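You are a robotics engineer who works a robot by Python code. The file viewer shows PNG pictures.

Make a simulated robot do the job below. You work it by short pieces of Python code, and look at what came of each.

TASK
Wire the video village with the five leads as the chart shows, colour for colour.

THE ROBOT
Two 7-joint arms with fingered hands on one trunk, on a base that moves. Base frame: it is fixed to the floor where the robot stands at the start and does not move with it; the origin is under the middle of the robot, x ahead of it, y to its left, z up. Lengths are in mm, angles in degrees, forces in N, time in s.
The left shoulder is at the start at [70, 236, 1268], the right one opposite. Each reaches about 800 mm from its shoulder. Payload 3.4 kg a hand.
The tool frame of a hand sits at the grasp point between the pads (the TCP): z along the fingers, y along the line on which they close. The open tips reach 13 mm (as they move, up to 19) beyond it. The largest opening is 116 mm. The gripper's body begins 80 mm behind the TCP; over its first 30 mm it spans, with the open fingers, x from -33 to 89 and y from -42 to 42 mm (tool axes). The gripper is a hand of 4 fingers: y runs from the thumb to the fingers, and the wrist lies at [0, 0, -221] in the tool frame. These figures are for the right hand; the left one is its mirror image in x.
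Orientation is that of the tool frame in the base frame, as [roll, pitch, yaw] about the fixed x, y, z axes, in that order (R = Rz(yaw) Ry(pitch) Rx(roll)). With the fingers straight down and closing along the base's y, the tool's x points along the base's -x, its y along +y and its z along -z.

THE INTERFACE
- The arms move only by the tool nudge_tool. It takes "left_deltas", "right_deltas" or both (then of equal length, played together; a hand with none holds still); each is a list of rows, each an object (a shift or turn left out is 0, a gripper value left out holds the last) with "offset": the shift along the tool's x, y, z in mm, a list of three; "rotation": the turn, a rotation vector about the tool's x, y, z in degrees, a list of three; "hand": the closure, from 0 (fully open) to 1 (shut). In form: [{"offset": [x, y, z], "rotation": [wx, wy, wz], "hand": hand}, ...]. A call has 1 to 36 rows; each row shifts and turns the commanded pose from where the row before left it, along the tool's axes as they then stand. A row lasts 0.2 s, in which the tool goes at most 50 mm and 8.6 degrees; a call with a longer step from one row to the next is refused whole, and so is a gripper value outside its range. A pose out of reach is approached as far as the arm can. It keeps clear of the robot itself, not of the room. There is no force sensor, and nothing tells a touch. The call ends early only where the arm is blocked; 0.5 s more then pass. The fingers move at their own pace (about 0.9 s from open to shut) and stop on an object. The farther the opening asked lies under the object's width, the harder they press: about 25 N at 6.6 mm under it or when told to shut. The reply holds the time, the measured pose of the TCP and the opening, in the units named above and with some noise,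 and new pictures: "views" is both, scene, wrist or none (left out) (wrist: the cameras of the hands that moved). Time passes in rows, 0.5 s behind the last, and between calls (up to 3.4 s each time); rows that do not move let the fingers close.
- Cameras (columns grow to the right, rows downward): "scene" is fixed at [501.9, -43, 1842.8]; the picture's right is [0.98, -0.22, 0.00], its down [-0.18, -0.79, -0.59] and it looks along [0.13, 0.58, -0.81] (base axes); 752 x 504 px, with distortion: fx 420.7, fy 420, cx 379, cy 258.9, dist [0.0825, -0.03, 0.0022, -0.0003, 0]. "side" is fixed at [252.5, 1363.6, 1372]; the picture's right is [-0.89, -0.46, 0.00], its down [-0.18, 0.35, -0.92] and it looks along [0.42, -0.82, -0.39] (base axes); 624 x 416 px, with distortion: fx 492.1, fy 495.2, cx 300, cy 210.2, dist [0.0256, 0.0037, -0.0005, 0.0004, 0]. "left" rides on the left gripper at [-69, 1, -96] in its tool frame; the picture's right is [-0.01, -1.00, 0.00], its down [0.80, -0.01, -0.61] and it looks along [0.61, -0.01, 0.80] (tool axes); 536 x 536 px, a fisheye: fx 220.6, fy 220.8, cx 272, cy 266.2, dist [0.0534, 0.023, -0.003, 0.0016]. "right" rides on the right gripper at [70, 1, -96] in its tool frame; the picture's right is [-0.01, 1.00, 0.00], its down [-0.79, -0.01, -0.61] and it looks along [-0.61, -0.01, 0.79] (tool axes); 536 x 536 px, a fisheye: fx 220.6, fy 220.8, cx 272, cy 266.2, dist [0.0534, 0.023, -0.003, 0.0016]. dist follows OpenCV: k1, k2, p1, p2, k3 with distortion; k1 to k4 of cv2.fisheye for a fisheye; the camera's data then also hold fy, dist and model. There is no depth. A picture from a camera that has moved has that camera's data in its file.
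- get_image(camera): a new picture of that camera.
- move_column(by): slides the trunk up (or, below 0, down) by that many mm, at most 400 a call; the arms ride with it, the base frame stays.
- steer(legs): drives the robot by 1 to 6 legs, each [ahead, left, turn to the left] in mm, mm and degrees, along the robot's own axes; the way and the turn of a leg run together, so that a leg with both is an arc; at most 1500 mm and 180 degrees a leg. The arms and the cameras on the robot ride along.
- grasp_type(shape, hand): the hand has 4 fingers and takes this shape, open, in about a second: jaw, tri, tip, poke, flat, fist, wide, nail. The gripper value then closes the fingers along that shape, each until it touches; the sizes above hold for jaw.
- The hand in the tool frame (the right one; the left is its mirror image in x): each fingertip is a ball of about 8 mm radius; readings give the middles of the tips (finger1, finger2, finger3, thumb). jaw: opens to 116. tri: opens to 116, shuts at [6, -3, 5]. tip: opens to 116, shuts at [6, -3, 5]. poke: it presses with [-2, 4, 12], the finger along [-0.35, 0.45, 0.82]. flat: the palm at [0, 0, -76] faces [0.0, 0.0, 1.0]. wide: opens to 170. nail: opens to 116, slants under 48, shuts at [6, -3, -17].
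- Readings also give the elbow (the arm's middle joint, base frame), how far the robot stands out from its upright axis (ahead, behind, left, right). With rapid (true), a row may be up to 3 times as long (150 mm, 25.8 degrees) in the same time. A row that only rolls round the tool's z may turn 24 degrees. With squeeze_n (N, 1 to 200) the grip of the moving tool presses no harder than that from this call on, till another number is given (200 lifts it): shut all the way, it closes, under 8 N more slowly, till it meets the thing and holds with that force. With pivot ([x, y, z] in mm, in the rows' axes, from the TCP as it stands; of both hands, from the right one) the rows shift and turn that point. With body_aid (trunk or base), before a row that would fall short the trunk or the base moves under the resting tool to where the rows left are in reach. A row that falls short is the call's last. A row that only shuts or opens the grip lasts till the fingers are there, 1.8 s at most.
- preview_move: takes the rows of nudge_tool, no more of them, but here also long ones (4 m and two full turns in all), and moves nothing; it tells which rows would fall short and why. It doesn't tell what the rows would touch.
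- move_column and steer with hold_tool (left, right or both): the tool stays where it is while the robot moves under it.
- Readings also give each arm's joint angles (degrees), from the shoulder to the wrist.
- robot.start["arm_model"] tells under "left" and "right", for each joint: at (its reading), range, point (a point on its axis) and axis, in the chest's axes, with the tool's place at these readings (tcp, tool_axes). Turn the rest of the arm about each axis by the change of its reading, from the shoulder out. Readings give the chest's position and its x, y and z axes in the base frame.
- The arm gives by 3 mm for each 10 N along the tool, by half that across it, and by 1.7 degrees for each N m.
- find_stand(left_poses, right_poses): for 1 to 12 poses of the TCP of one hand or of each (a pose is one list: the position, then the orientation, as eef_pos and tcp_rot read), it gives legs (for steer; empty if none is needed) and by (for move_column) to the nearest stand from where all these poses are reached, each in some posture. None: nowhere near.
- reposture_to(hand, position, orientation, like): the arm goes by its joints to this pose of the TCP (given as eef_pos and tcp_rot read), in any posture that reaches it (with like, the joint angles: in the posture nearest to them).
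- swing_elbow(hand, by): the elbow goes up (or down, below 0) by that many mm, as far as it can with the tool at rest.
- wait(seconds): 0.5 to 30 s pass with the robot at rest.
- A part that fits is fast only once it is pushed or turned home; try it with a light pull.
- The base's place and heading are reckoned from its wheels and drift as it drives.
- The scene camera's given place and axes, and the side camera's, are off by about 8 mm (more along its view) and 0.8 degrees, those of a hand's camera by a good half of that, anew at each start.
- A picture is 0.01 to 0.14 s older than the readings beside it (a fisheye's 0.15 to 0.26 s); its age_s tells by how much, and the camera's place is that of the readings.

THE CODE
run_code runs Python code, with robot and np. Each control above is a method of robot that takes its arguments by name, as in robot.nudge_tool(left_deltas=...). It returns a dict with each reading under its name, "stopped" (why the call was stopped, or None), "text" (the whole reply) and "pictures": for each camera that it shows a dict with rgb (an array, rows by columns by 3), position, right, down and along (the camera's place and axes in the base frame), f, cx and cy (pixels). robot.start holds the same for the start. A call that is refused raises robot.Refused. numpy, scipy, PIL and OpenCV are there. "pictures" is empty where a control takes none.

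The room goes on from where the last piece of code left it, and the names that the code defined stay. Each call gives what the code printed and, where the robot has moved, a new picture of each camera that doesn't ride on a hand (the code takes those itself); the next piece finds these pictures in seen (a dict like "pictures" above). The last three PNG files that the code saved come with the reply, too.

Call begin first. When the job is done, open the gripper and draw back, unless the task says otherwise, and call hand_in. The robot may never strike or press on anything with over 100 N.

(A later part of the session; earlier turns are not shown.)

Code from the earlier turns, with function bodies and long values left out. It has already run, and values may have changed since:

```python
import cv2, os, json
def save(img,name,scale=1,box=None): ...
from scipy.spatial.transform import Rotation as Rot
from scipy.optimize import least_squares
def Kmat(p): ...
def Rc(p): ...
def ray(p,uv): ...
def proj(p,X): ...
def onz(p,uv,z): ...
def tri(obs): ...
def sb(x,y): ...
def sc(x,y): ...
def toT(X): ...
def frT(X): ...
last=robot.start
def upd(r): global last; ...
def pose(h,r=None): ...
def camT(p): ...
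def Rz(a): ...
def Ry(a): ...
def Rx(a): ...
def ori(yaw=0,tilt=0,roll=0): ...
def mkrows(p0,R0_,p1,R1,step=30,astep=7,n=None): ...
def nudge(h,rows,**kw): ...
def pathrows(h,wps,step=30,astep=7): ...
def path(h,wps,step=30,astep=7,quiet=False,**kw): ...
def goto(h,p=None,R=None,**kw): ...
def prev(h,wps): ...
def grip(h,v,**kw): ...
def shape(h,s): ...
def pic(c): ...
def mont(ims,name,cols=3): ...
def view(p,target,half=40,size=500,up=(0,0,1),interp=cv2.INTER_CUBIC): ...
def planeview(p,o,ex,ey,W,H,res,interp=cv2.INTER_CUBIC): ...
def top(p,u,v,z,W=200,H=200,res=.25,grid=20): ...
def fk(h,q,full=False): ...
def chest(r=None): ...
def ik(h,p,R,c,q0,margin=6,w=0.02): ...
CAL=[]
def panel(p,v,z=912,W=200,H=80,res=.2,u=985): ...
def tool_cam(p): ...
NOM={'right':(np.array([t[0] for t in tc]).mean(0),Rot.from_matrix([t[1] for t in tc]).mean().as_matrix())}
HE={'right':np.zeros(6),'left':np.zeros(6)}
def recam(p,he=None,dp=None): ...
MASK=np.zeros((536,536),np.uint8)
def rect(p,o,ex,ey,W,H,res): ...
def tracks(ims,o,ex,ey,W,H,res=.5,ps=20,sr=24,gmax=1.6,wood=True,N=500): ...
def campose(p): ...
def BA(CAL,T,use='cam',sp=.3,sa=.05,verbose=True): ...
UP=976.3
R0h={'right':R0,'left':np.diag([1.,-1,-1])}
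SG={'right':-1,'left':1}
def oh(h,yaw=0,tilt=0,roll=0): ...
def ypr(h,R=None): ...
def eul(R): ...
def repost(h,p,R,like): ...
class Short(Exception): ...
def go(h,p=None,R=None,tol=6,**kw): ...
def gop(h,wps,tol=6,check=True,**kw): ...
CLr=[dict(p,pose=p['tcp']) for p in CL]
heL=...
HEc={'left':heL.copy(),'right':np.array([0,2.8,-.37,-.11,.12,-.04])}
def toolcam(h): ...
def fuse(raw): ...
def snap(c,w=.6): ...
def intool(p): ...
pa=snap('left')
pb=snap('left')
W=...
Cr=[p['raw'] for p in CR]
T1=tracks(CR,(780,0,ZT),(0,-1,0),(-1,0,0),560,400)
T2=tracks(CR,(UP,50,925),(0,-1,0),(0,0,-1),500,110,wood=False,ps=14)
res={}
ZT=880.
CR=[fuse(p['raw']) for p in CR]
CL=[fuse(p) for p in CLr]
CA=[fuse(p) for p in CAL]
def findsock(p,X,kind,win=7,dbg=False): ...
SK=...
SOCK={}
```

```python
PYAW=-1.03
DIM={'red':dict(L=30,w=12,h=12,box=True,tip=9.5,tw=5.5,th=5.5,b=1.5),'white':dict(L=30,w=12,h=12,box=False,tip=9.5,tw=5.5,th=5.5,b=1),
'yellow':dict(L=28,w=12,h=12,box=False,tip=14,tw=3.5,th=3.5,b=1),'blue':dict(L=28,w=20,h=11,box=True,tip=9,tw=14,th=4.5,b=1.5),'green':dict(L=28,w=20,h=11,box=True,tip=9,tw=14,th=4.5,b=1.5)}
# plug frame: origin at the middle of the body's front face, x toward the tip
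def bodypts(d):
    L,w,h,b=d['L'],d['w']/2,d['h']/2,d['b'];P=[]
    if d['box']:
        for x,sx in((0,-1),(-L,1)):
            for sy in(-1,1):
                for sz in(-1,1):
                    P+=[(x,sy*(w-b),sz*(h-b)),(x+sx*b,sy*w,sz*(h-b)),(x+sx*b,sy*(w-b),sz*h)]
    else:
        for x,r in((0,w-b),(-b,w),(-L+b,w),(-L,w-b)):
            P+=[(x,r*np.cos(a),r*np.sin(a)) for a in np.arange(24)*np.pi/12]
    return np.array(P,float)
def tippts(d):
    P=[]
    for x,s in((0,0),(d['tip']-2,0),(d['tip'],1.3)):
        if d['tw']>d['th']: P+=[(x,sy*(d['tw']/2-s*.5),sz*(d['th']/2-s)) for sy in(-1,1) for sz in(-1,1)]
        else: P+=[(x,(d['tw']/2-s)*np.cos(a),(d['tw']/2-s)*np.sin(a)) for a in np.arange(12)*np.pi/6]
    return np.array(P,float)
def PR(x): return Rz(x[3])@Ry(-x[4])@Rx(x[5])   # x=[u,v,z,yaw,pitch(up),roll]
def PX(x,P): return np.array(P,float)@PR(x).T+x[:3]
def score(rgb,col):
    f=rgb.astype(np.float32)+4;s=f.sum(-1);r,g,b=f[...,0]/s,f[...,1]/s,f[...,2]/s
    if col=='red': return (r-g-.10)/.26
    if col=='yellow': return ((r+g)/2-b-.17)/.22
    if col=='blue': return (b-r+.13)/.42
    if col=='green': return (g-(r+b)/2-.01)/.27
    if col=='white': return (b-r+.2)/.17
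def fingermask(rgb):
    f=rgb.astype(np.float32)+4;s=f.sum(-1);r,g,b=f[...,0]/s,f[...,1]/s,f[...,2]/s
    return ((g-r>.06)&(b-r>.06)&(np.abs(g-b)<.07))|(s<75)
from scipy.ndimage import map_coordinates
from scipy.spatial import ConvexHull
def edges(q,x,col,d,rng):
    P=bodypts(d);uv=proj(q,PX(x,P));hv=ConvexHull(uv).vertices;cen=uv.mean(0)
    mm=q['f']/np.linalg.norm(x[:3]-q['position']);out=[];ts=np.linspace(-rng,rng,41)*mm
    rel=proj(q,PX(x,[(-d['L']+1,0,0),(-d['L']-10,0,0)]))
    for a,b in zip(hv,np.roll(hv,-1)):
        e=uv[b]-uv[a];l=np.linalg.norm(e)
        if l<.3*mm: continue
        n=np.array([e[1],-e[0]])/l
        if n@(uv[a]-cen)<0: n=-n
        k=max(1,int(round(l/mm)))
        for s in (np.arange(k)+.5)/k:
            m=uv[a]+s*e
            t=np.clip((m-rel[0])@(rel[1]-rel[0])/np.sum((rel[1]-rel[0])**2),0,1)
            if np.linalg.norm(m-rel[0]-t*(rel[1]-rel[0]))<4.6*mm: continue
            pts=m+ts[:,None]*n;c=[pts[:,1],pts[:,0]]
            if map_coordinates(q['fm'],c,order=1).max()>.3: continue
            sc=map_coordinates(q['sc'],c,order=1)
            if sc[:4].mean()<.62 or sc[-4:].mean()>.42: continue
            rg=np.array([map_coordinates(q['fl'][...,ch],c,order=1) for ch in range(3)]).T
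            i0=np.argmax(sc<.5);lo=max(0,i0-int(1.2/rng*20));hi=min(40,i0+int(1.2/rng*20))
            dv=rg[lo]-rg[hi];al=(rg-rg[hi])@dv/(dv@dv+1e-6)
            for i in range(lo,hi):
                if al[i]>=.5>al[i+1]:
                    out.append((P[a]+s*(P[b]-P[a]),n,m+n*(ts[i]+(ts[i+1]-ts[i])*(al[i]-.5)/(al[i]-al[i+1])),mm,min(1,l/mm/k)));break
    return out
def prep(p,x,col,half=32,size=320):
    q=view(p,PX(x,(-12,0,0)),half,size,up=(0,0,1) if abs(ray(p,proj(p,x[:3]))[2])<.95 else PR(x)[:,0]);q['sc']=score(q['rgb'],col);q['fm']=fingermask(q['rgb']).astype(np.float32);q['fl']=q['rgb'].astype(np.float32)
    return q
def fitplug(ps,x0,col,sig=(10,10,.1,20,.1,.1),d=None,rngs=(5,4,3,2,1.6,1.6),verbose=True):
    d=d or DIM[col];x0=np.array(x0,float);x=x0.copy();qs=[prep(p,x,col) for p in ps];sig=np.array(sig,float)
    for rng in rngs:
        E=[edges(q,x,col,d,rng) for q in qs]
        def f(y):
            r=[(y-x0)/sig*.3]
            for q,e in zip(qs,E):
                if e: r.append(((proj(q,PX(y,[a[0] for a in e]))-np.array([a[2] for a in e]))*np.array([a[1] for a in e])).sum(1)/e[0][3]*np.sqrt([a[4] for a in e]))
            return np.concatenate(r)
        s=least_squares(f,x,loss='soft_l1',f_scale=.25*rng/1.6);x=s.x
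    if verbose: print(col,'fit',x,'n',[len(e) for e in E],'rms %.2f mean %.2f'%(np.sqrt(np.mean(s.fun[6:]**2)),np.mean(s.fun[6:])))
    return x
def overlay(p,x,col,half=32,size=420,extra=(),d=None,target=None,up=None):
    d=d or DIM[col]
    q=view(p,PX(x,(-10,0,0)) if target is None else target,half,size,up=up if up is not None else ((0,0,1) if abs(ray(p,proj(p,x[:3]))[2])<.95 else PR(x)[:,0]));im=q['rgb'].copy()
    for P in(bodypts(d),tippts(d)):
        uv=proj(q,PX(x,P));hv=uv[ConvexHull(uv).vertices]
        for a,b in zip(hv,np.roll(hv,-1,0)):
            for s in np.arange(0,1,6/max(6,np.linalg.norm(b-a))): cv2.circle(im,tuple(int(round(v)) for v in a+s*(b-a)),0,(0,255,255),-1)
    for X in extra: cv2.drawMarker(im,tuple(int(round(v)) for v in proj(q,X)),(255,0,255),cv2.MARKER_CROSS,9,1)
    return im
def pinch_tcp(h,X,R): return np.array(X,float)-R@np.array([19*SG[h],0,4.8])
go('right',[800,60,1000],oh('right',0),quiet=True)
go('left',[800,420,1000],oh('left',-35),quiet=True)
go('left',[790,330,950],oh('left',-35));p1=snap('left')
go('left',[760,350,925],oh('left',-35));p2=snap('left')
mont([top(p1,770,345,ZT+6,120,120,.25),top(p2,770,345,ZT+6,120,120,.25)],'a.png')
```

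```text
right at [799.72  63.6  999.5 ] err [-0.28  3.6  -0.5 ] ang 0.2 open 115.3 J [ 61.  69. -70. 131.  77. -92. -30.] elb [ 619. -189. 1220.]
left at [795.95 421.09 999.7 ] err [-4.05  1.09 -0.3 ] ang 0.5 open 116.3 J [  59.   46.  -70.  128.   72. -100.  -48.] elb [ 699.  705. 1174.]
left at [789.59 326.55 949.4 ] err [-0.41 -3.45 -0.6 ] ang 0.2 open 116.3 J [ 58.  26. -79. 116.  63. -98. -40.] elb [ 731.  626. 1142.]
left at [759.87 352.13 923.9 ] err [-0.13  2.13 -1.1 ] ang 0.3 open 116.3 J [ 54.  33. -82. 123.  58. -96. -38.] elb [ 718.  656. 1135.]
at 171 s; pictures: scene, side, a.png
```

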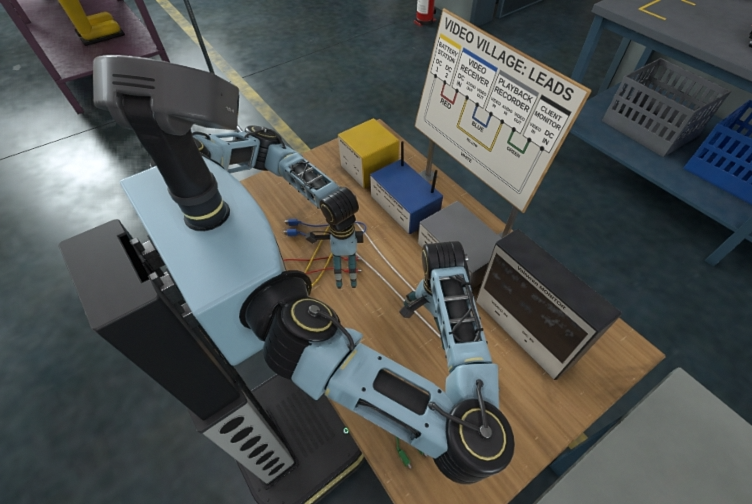

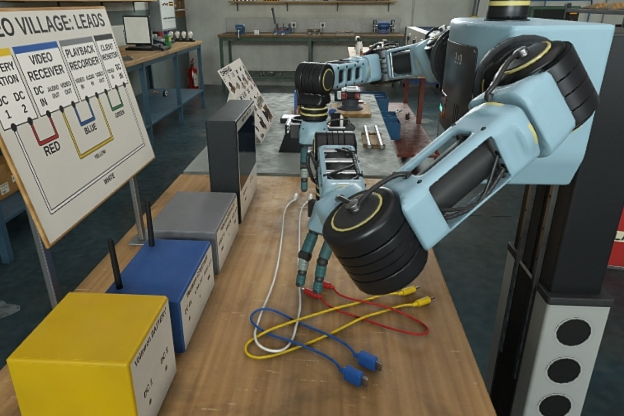

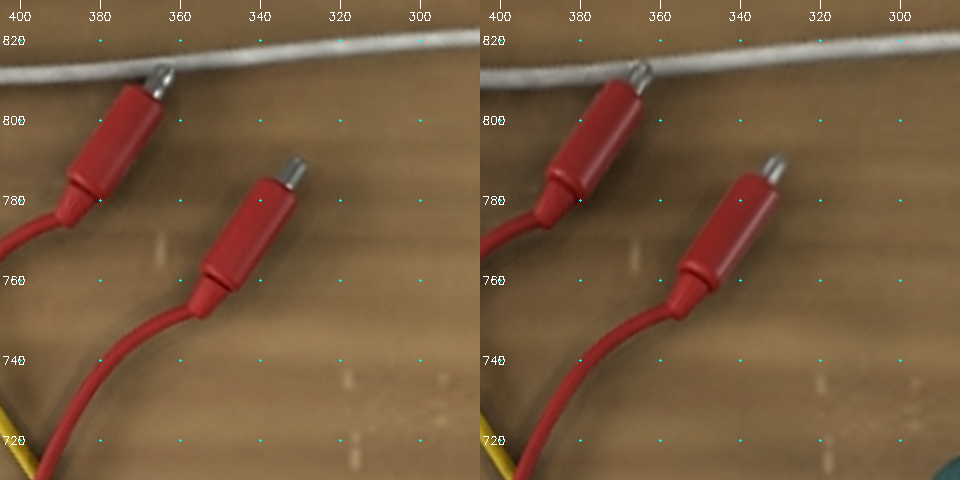

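```python
DIM['red']['box']=False;DIM['red']['b']=1
def fitdims(ps,x,col):
    d=dict(DIM[col]);xs=[fitplug([p],x,col,verbose=False) for p in ps];qs=[prep(p,y,col) for p,y in zip(ps,xs)]
    for it in range(3):
        E=[edges(q,y,col,d,1.8) for q,y in zip(qs,xs)]
        def f(z):
            r=[]
            for k,(q,e) in enumerate(zip(qs,E)):
                y=xs[k].copy();y[[0,1,3]]+=z[3+3*k:6+3*k];P=np.array([a[0] for a in e])*[z[0],z[1],z[2] if d['box'] else z[1]]
                r.append(((proj(q,PX(y,P))-np.array([a[2] for a in e]))*np.array([a[1] for a in e])).sum(1)/e[0][3])
            return np.concatenate(r)
        s=least_squares(f,np.r_[1,1,1,np.zeros(3*len(ps))],loss='soft_l1',f_scale=.2)
        d['L']*=s.x[0];d['w']*=s.x[1];d['h']*=s.x[2] if d['box'] else s.x[1]
        for k in range(len(ps)): xs[k][[0,1,3]]+=s.x[3+3*k:6+3*k]
    print(col,{k:round(d[k],2) for k in 'Lwh'},np.std(s.fun),xs[0]);return d,xs
d,xs=fitdims([p1,p2,CA[1],CA[2],CA[3]],[783,335,886,-33,0,0],'red')
ims=[overlay(p2,xs[1],'red',d=d),overlay(CA[2],xs[3],'red',d=d)]
t=top(CA[3],600,370,886,120,120,.25);t2=top(CL[3],710,580,890,120,120,.25);t3=top(CR[1],835,-100,886,120,120,.25);t4=top(CR[4],615,-110,890,120,120,.25)
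mont(ims+[t,t2,t3,t4],'a.png',3)
```

```text
red {'L': np.float64(27.44), 'w': np.float64(11.9), 'h': np.float64(11.9)} 0.09999319565127085 [782.5  335.14 885.99 -34.92   0.    -0.  ]
at 171 s; pictures: a.png
```

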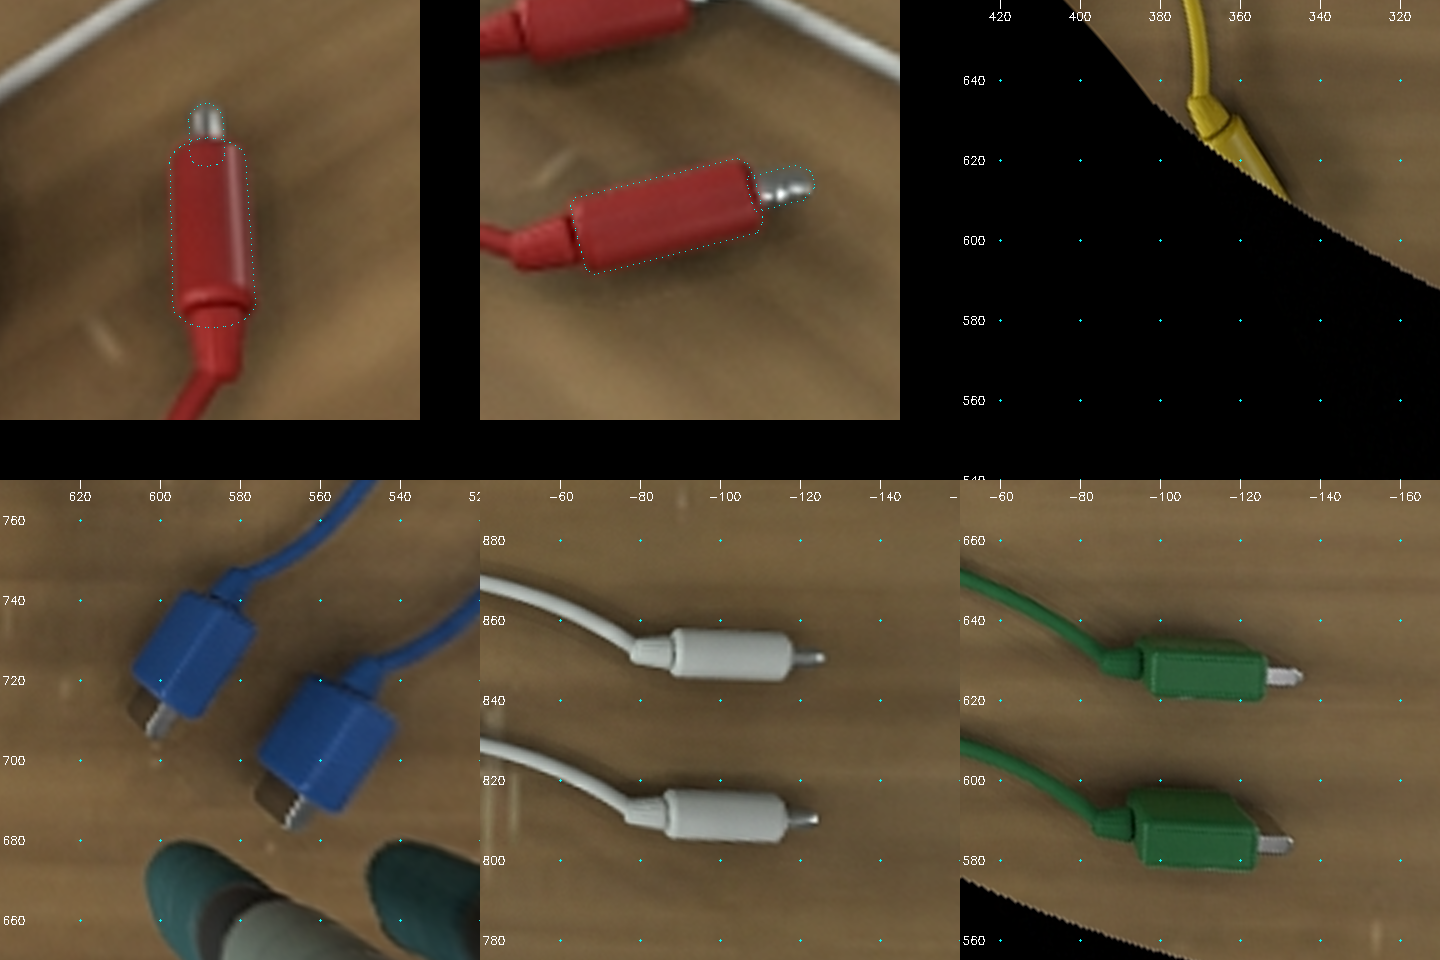

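```python
DIM['red'].update(L=27.5,w=12,h=12);DIM['white'].update(L=27.5)
def rel(h,dp=(0,0,0),dR=None,about=None,step=10,astep=4,n=None,**kw):
    """relative move in table axes; dR turns about the point 'about'"""
    p,R=pose(h);dR=np.eye(3) if dR is None else dR;p1=p+np.array(dp,float)
    if about is not None: p1=np.array(about)+dR@(p-about)+np.array(dp,float)
    r=nudge(h,mkrows(p,R,p1,dR@R,step,astep,n),**kw)
    if r['stopped']: raise Short(r['text'][:300])
    return r
def moveto(h,cur,p1,R1,**kw):
    p,R=cur;return rel(h,np.array(p1)-p,R1@R.T,**kw)
def opening(h,w,**kw): return grip(h,1-w/116.,**kw)
def grasp_pose(h,x,back=18,tilt=1.5,zc=None):
    R=oh(h,x[3],tilt);X=PX(np.r_[x[:3],x[3],0,0],(-back,0,0));X[2]=(ZT+8.6+38*np.sin(np.radians(tilt))) if zc is None else zc
    return pinch_tcp(h,X,R),R
def hover(h,x,col,op=26,back=18,tilt=1.5,zc=None,hs=(22,9),show=True,sig=(10,10,.1,20,.1,.1)):
    opening(h,op)
    pg,Rg=grasp_pose(h,x,back,tilt,zc);go(h,pg+[0,0,hs[0]],Rg,quiet=True,step=20)
    for dz in hs[1:]+(None,):
        p=snap(h);x=fitplug([p],x,col,sig=sig);pg,Rg=grasp_pose(h,x,back,tilt,zc)
        print('  to grasp',pg-p['pose'][0],'ypr',ypr(h,p['pose'][1]))
        if dz is not None: moveto(h,p['pose'],pg+[0,0,dz],Rg,step=6)
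    if show: mont([overlay(p,x,col,half=45,size=600,extra=[PX(x,(-back,0,0))])],'a.png')
    return x,p,pg,Rg
x,p,pg,Rg=hover('left',xs[1],'red')
```

```text
red fit [782.68 334.64 885.99 -35.29  -0.     0.  ] n [42] rms 0.14 mean -0.04
  to grasp [  1.46   0.05 -23.23] ypr [-34.75   1.6    0.08]
red fit [782.2  335.6  885.99 -35.68   0.     0.  ] n [45] rms 0.15 mean 0.01
  to grasp [-1.94 -0.3  -8.98] ypr [-35.21   1.61   0.12]
at 177 s; pictures: scene, side, a.png
```

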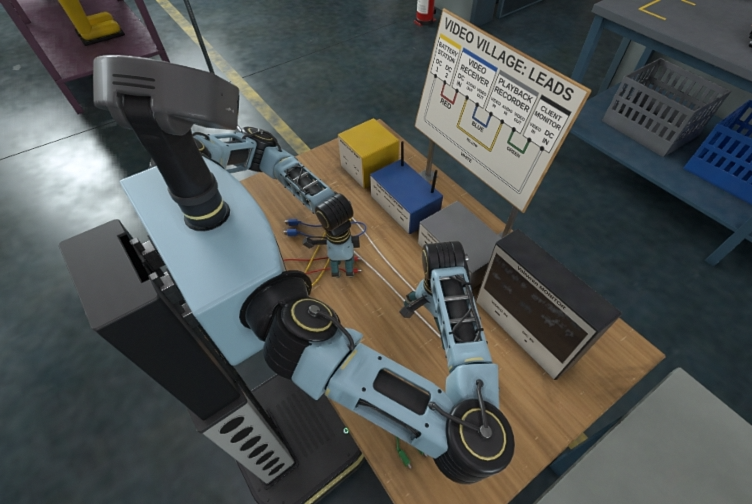

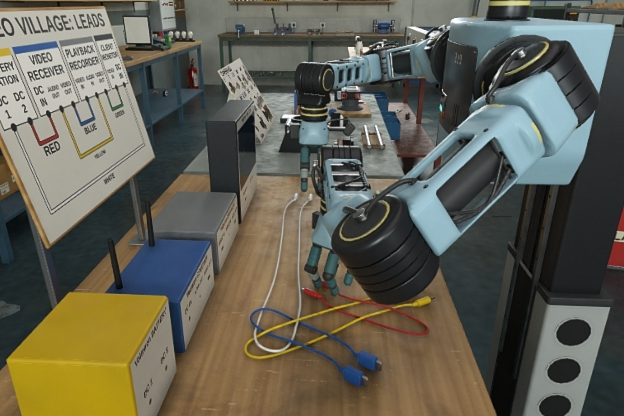

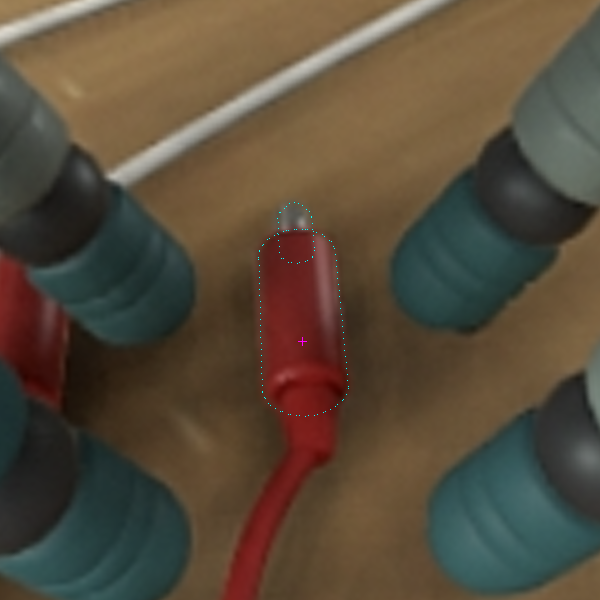

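```python
moveto('left',p['pose'],pg,Rg,step=4)
pA=snap('left');print(pA['pose'][0]-pg,last['left_fingertips'])
r=grip('left',1,squeeze_n=15);print(r['left_opening'],r['left_fingertips'])
pB=snap('left');print(last['left_opening'],last['left_fingertips'])
rel('left',(0,0,30),step=6);pC=snap('left');print(last['left_opening'],last['left_fingertips'])
def handview(p,half=40,size=500,fw=15):
    h=p['name'];return view(intool(p),(SG[h]*fw,0,6),half,size,up=(0,0,-1))['rgb']
mont([handview(q) for q in(pA,pB,pC)],'a.png')
```

```text
[ 1.44 -1.39  0.46] [[-19.2, 20.3, 4.6], [19.2, 21.3, 4.6], [19.9, -20.8, 5.2], [-19.3, -20.7, 4.7]]
9.7 [[-18.7, 13.6, 5.7], [19.2, 12.7, 5.1], [18.7, -12.5, 6.0], [-18.5, -13.0, 4.9]]
0.0 [[-19.3, 7.2, 6.9], [18.3, 11.6, 4.9], [18.9, -11.5, 5.4], [-19.3, -7.2, 6.5]]
0.0 [[-20.1, 7.1, 5.2], [18.5, 5.1, 3.6], [18.9, -5.2, 3.2], [-18.5, -5.7, 6.2]]
at 183 s; pictures: scene, side, a.png
```

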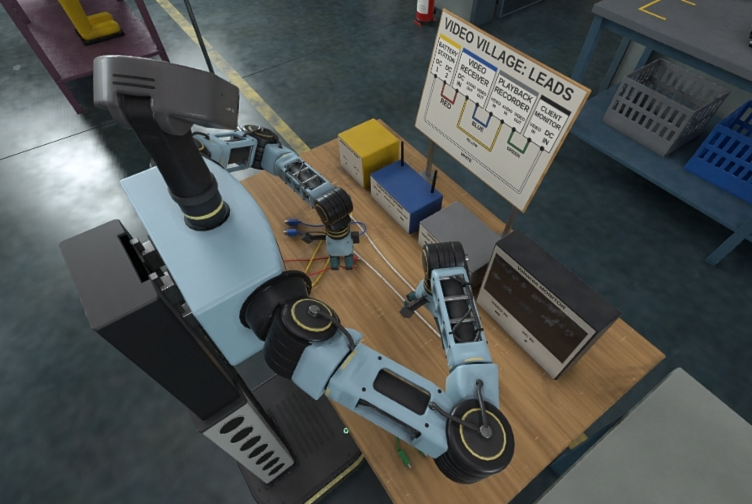

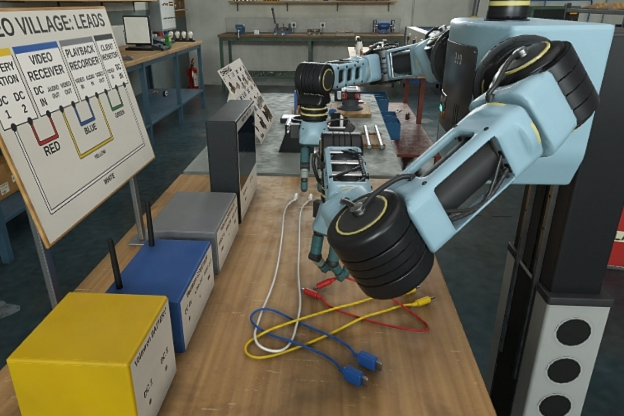

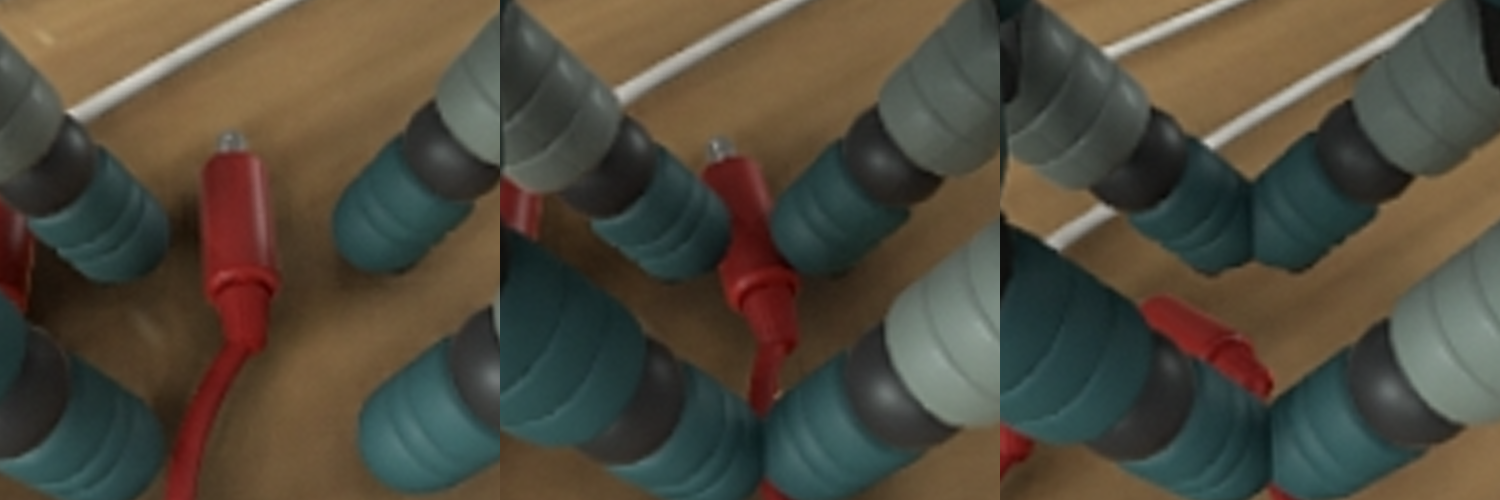

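```python
def obs_pose(h,X,yaw,dist=215,tilt=15,z=920):
    R=oh(h,yaw,tilt);t,_=toolcam(h);d=np.array([np.cos(np.radians(yaw)),np.sin(np.radians(yaw)),0])
    p=np.array(X,float)-d*dist-R@t;p[2]=z
    return p,R
opening('right',70)
Xp=pose('left')[0]
po,Ro=obs_pose('right',Xp,105,215,25,925)
gop('right',[([800,120,980],oh('right',50,10)),(po,Ro)])
o1=snap('right');save(view(o1,Xp+[0,0,-10],70,800),'a.png')
```

```text
right at [787.28 248.56 922.  ] err [ 2.97  0.15 -3.  ] ang 0.2 open 69.9 J [  56.   46.  -82.  118.   77.  -66. -128.] elb [ 686. -121. 1159.]
at 190 s; pictures: scene, side, a.png
```

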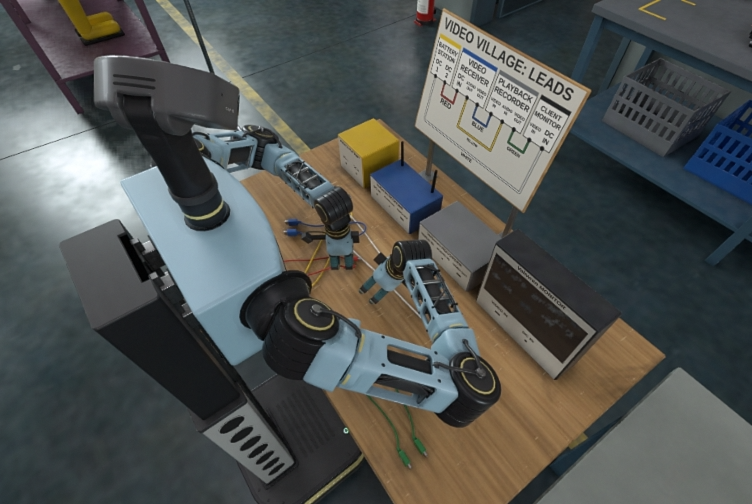

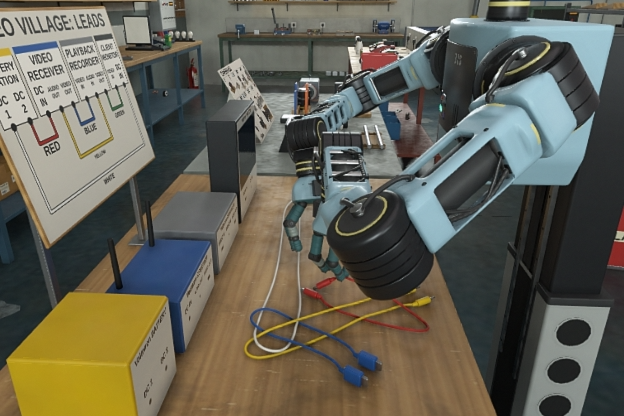

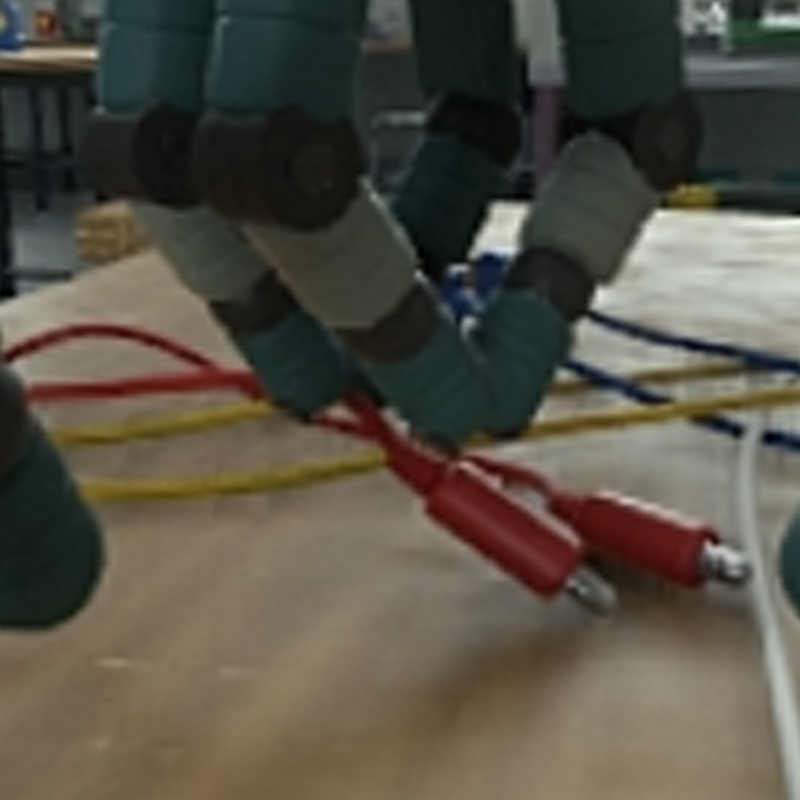

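```python
rel('right',(0,-50,0),step=20)
rel('left',(-5,-35,0),step=10)
rel('left',(-5,3,-28),step=6)
opening('left',30)
rel('left',(0,0,45),step=12)
shape('left','nail');opening('left',24)
p=snap('left');o1=snap('right');print(last['left_fingertips'])
mont([top(p,760,310,886,150,150,.25),view(o1,pose('left')[0]+[0,0,0],70,600)],'a.png')
```

```text
[[-18.8, 20.0, -17.8], [19.4, 19.9, -17.3], [19.0, -19.4, -17.7], [-18.6, -20.0, -17.6]]
at 201 s; pictures: scene, side, a.png
```

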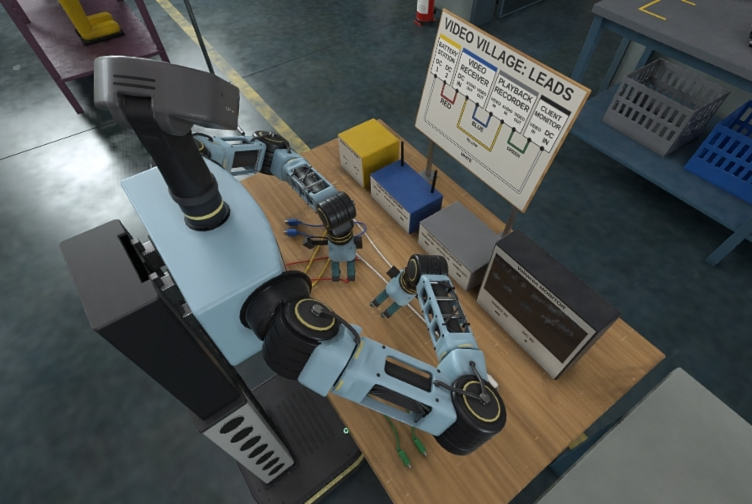

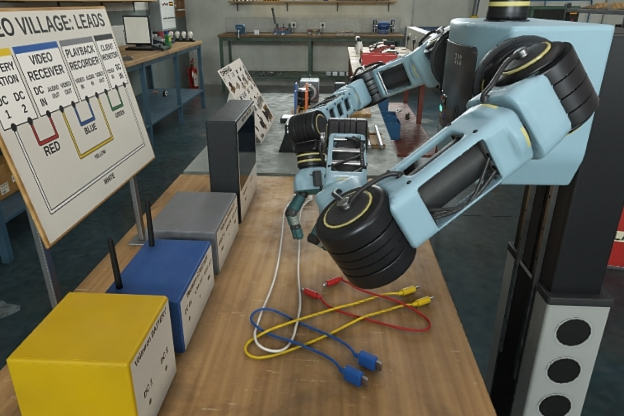

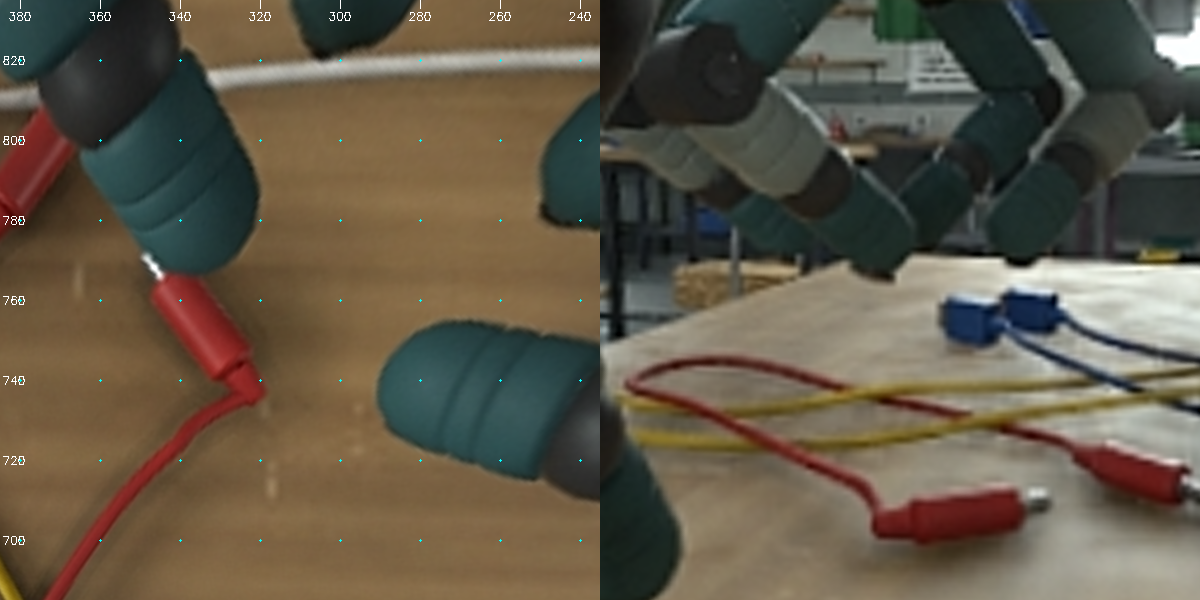

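```python
def zb(h): return -17.6 if last[h+'_shape']=='nail' else 4.8
def pinch_tcp(h,X,R): return np.array(X,float)-R@np.array([19*SG[h],0,zb(h)])
x=fitplug([p],[765,344,886,38,0,0],'red')
go('left',[740,330,930],oh('left',38),quiet=True)
x,p,pg,Rg=hover('left',x,'red',op=24,tilt=0,zc=890,hs=(22,6),show=False)
o1=snap('right')
mont([overlay(p,x,'red',45,600),overlay(o1,x,'red',50,600)],'a.png');print(last['left_fingertips'])
```

```text
red fit [764.94 343.21 885.98  37.     0.     0.  ] n [59] rms 0.14 mean 0.08
red fit [766.24 343.74 885.99  38.49   0.     0.  ] n [41] rms 0.18 mean -0.02
  to grasp [  2.95  -0.68 -23.36] ypr [37.28 -0.16  0.1 ]
red fit [765.03 343.01 885.96  38.36   0.     0.  ] n [42] rms 0.24 mean 0.10
  to grasp [-1.41  0.1  -3.62] ypr [38.22 -0.19  0.06]
[[-18.8, 20.0, -17.8], [19.4, 19.9, -17.3], [19.0, -19.4, -17.7], [-18.6, -20.0, -17.6]]
at 208 s; pictures: scene, side, a.png
```

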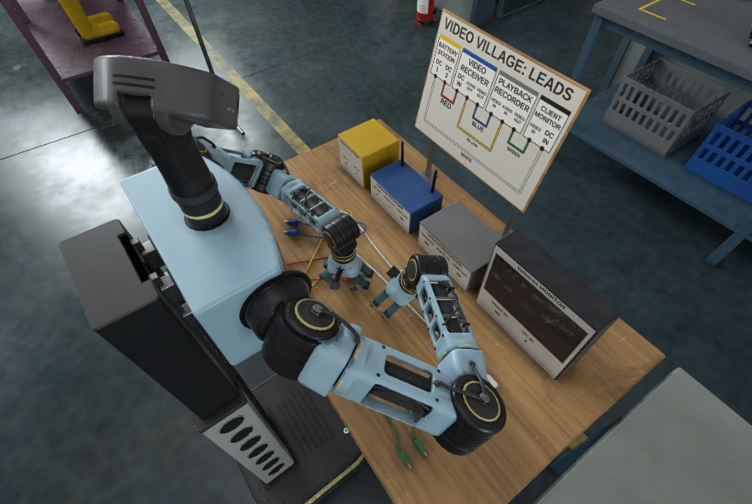

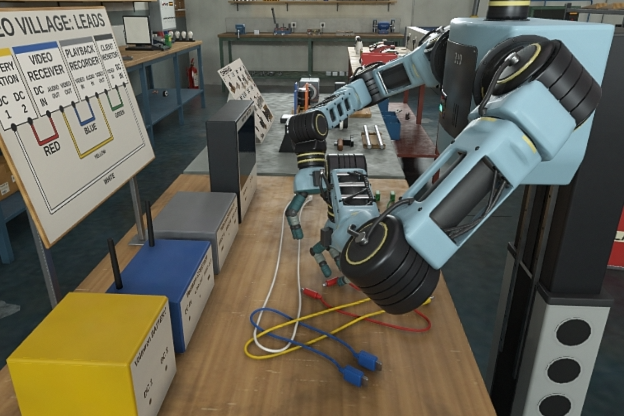

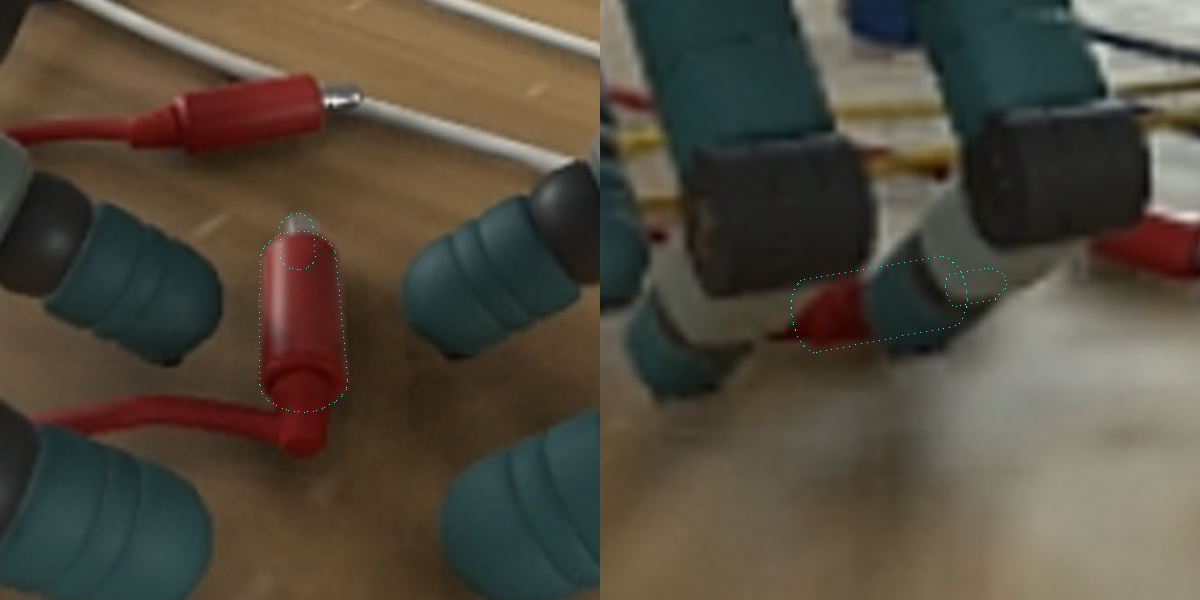

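```python
def tipshift(a,b,h):
    out=[]
    for sy in(1,-1):
        for sx in(1,-1):
            w=last[h+'_opening']/2+8
            ims=[cv2.cvtColor(view(intool(q),(SG[h]*19*sx,sy*(w+7),zb(h)-3),5,60,up=(0,0,-1))['rgb'],cv2.COLOR_RGB2GRAY).astype(np.float32) for q in(a,b)]
            wm=np.eye(2,3,dtype=np.float32)
            try: wm=cv2.findTransformECC(ims[0],ims[1],wm,cv2.MOTION_TRANSLATION)[1];out.append(wm[:,2]/6)
            except Exception: out.append([np.nan]*2)
    return np.array(out).round(1).tolist()
ref=p
moveto('left',p['pose'],pg+[0,0,2],Rg,step=4)
for i in range(5):
    q=snap('left');y=fitplug([q],x,'red',verbose=False)
    print('ball z %.1f'%(q['pose'][0][2]+17.6),'tcp %.1f'%(pose('left')[0][2]+17.6),np.array(last['left_fingertips'])[:,1:].ravel(),tipshift(ref,q,'left'))
    if i<4: rel('left',(0,0,-1.2))
o1=snap('right')
mont([overlay(q,y,'red',45,600),overlay(o1,y,'red',50,600)],'a.png')
```

```text
ball z 893.6 tcp 893.4 [ 20.  -17.8  19.9 -17.3 -19.4 -17.7 -20.  -17.6] [[0.0, 0.0], [0.20000000298023224, 0.10000000149011612], [-0.10000000149011612, 0.0], [-0.0, 0.0]]
ball z 892.0 tcp 892.2 [ 20.  -17.8  19.9 -17.3 -19.4 -17.7 -20.  -17.6] [[-0.10000000149011612, -0.10000000149011612], [0.30000001192092896, 0.10000000149011612], [0.20000000298023224, -0.20000000298023224], [0.0, 0.0]]
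ball z 890.5 tcp 890.3 [ 20.  -17.8  19.9 -17.3 -19.4 -17.7 -20.  -17.6] [[-0.10000000149011612, -0.10000000149011612], [0.20000000298023224, 0.10000000149011612], [0.10000000149011612, -0.20000000298023224], [-0.0, 0.0]]
ball z 889.2 tcp 889.4 [ 20.  -17.8  20.2 -17.6 -19.4 -17.7 -20.  -17.6] [[-0.20000000298023224, -0.0], [0.30000001192092896, 0.20000000298023224], [0.4000000059604645, -0.5], [0.0, -0.0]]
ball z 889.2 tcp 889.4 [ 20.  -17.8  19.7 -17.  -19.4 -17.7 -20.  -17.6] [[-0.699999988079071, -0.20000000298023224], [0.30000001192092896, 0.20000000298023224], [0.20000000298023224, -0.4000000059604645], [-0.0, 0.0]]
at 214 s; pictures: scene, side, a.png
```

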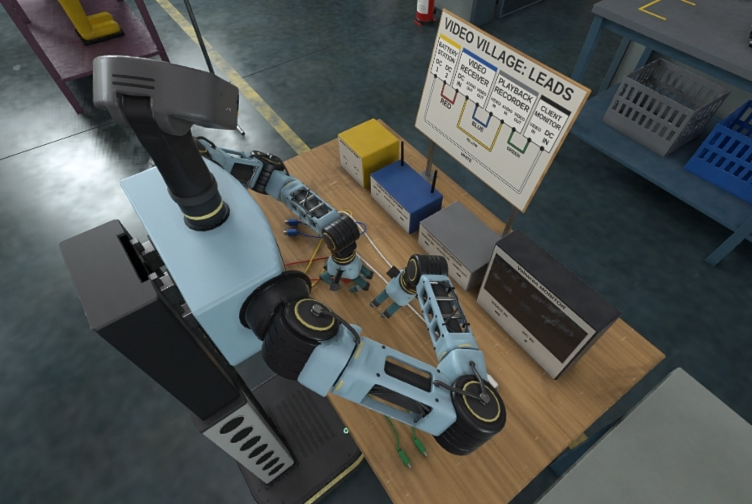

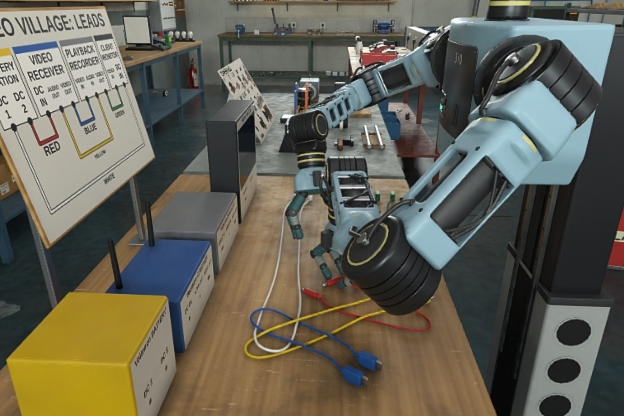

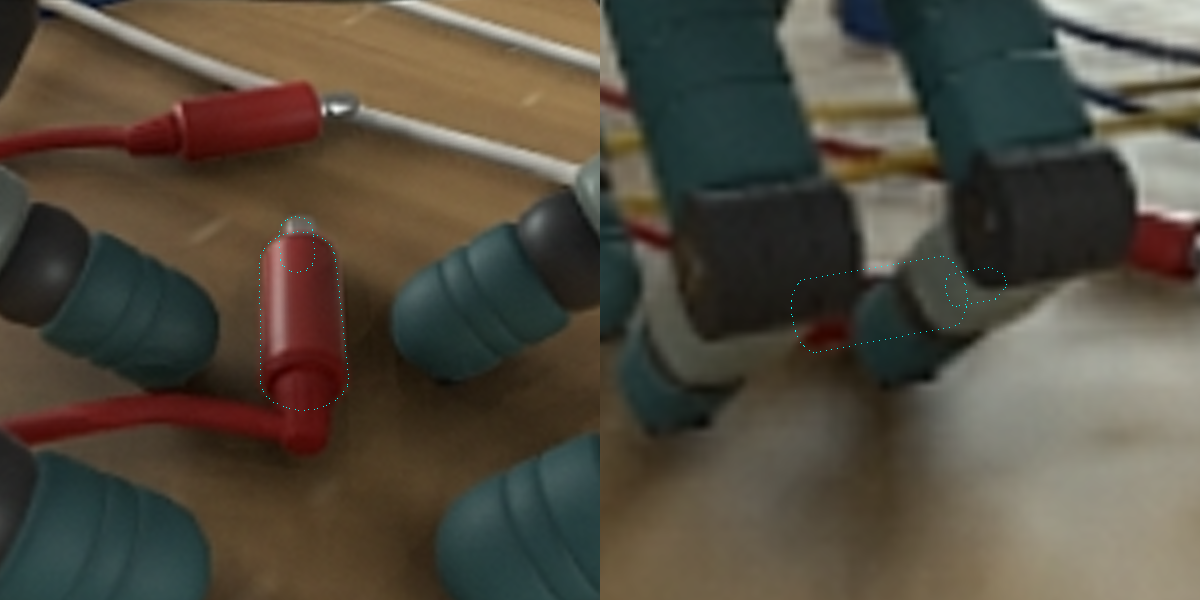

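```python
def handview(p,half=40,size=500,fw=15):
    h=p['name'];return view(intool(p),(SG[h]*fw,0,zb(h)+1),half,size,up=(0,0,-1))['rgb']
r=grip('left',1,squeeze_n=5);print(r['left_opening'],r['left_fingertips'])
pB=snap('left',1.0);print(last['left_opening'],last['left_fingertips'])
rel('left',(0,0,32),step=8);pC=snap('left');print(last['left_opening'],last['left_fingertips'])
o1=snap('right')
mont([handview(q) for q in(pB,pC)]+[view(o1,pose('left')[0]+[0,0,15],50,500)],'a.png')
```

```text
2.8 [[-19.3, 9.9, -16.7], [18.9, 12.7, -16.6], [19.3, -11.9, -16.3], [-18.9, -7.8, -17.5]]
1.1 [[-19.1, 7.2, -18.6], [19.0, 10.8, -17.9], [18.4, -11.8, -18.5], [-18.9, -5.6, -18.6]]
0.9 [[-19.1, 7.2, -18.6], [19.0, 10.8, -17.9], [18.4, -11.8, -18.5], [-18.9, -5.6, -18.6]]
at 219 s; pictures: scene, side, a.png
```

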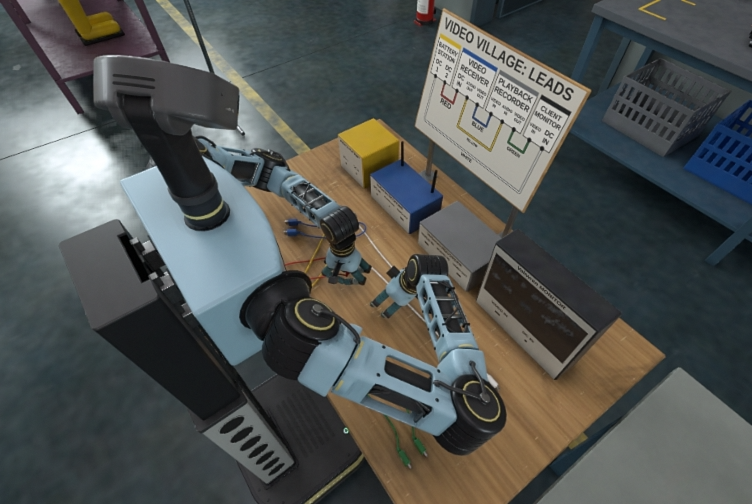

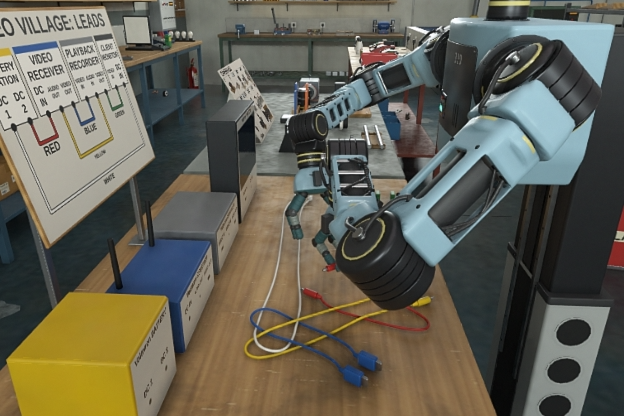

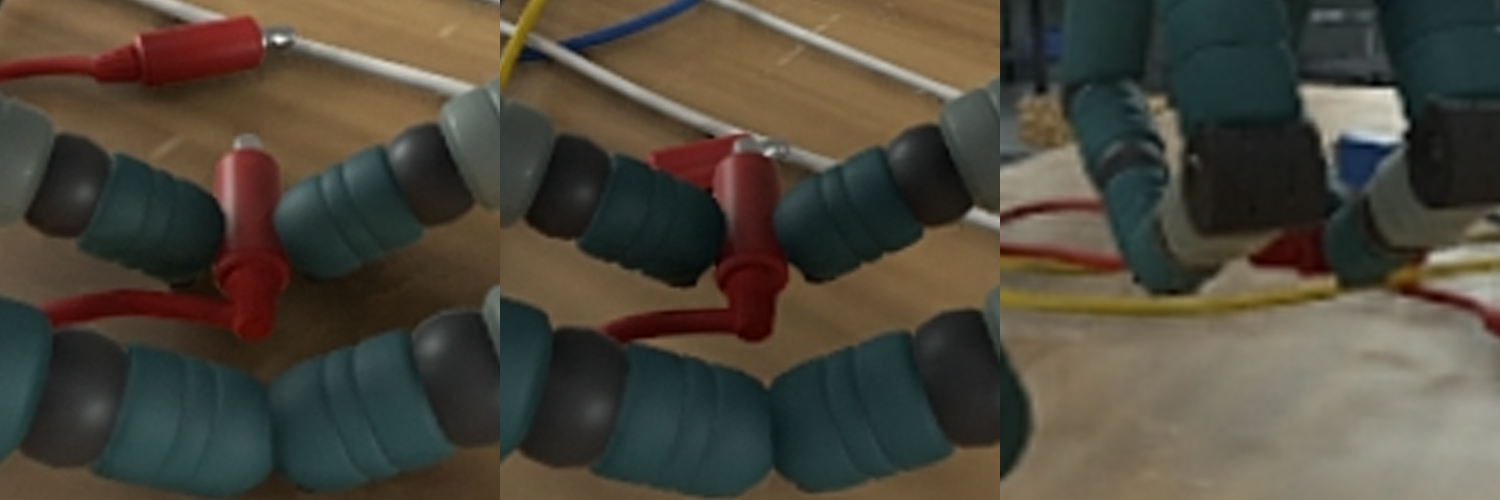

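```python
def pinch(h,ps=None):
    p,R=ps or pose(h);return p+R@np.array([19*SG[h],0,zb(h)])
def x2tool(x,ps):
    p,R=ps;return R.T@(x[:3]-p),R.T@PR(x)
def tool2x(g,ps):
    p,R=ps;a=Rot.from_matrix(R@g[1]).as_euler('ZYX',degrees=True);return np.r_[p+R@g[0],a[0],-a[1],a[2]]
def desc(h,g):
    a=Rot.from_matrix(R0h[h]@g[1]).as_euler('ZYX',degrees=True);t=R0h[h]@(g[0]-np.array([19*SG[h],0,zb(h)]))
    return 'face from pinch (fwd,left,up) %s yaw %.1f pitch %.1f roll %.1f'%(t,a[0],-a[1],a[2])
def gnom(h,back=18,dz=-3): return np.array([(19+back)*SG[h],0,zb(h)-dz]),R0h[h].T.copy()
rel('left',(0,0,15),Rz(-55),about=pinch('left'),astep=5)
pC=snap('left');o1=snap('right',0)
x0=tool2x(gnom('left'),pC['pose'])
for ps in([pC],[o1],[pC,o1]):
    y=fitplug(ps,x0,'red',sig=(5,5,1.5,10,15,.1));print(desc('left',x2tool(y,pC['pose'])))
print(last['left_fingertips'])
mont([overlay(pC,y,'red',32,500),overlay(o1,y,'red',32,500)],'a.png')
```

```text
red fit [768.84 325.06 930.55 -17.68   0.15   0.06] n [28] rms 0.10 mean 0.02
face from pinch (fwd,left,up) [19.3  -0.76 -4.17] yaw -1.3 pitch 0.2 roll 0.0
red fit [767.41 327.27 932.15 -15.68  -0.64   0.06] n [15] rms 0.17 mean -0.01
face from pinch (fwd,left,up) [17.3   0.96 -2.57] yaw 0.7 pitch -0.6 roll -0.0
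red fit [766.25 325.79 932.32 -17.88  -2.32   0.06] n [29, 19] rms 0.36 mean 0.09
face from pinch (fwd,left,up) [16.61 -0.79 -2.4 ] yaw -1.5 pitch -2.2 roll 0.0
[[-19.1, 7.2, -18.6], [19.0, 10.8, -17.9], [18.4, -11.8, -18.5], [-18.9, -5.6, -18.6]]
at 222 s; pictures: scene, side, a.png
```

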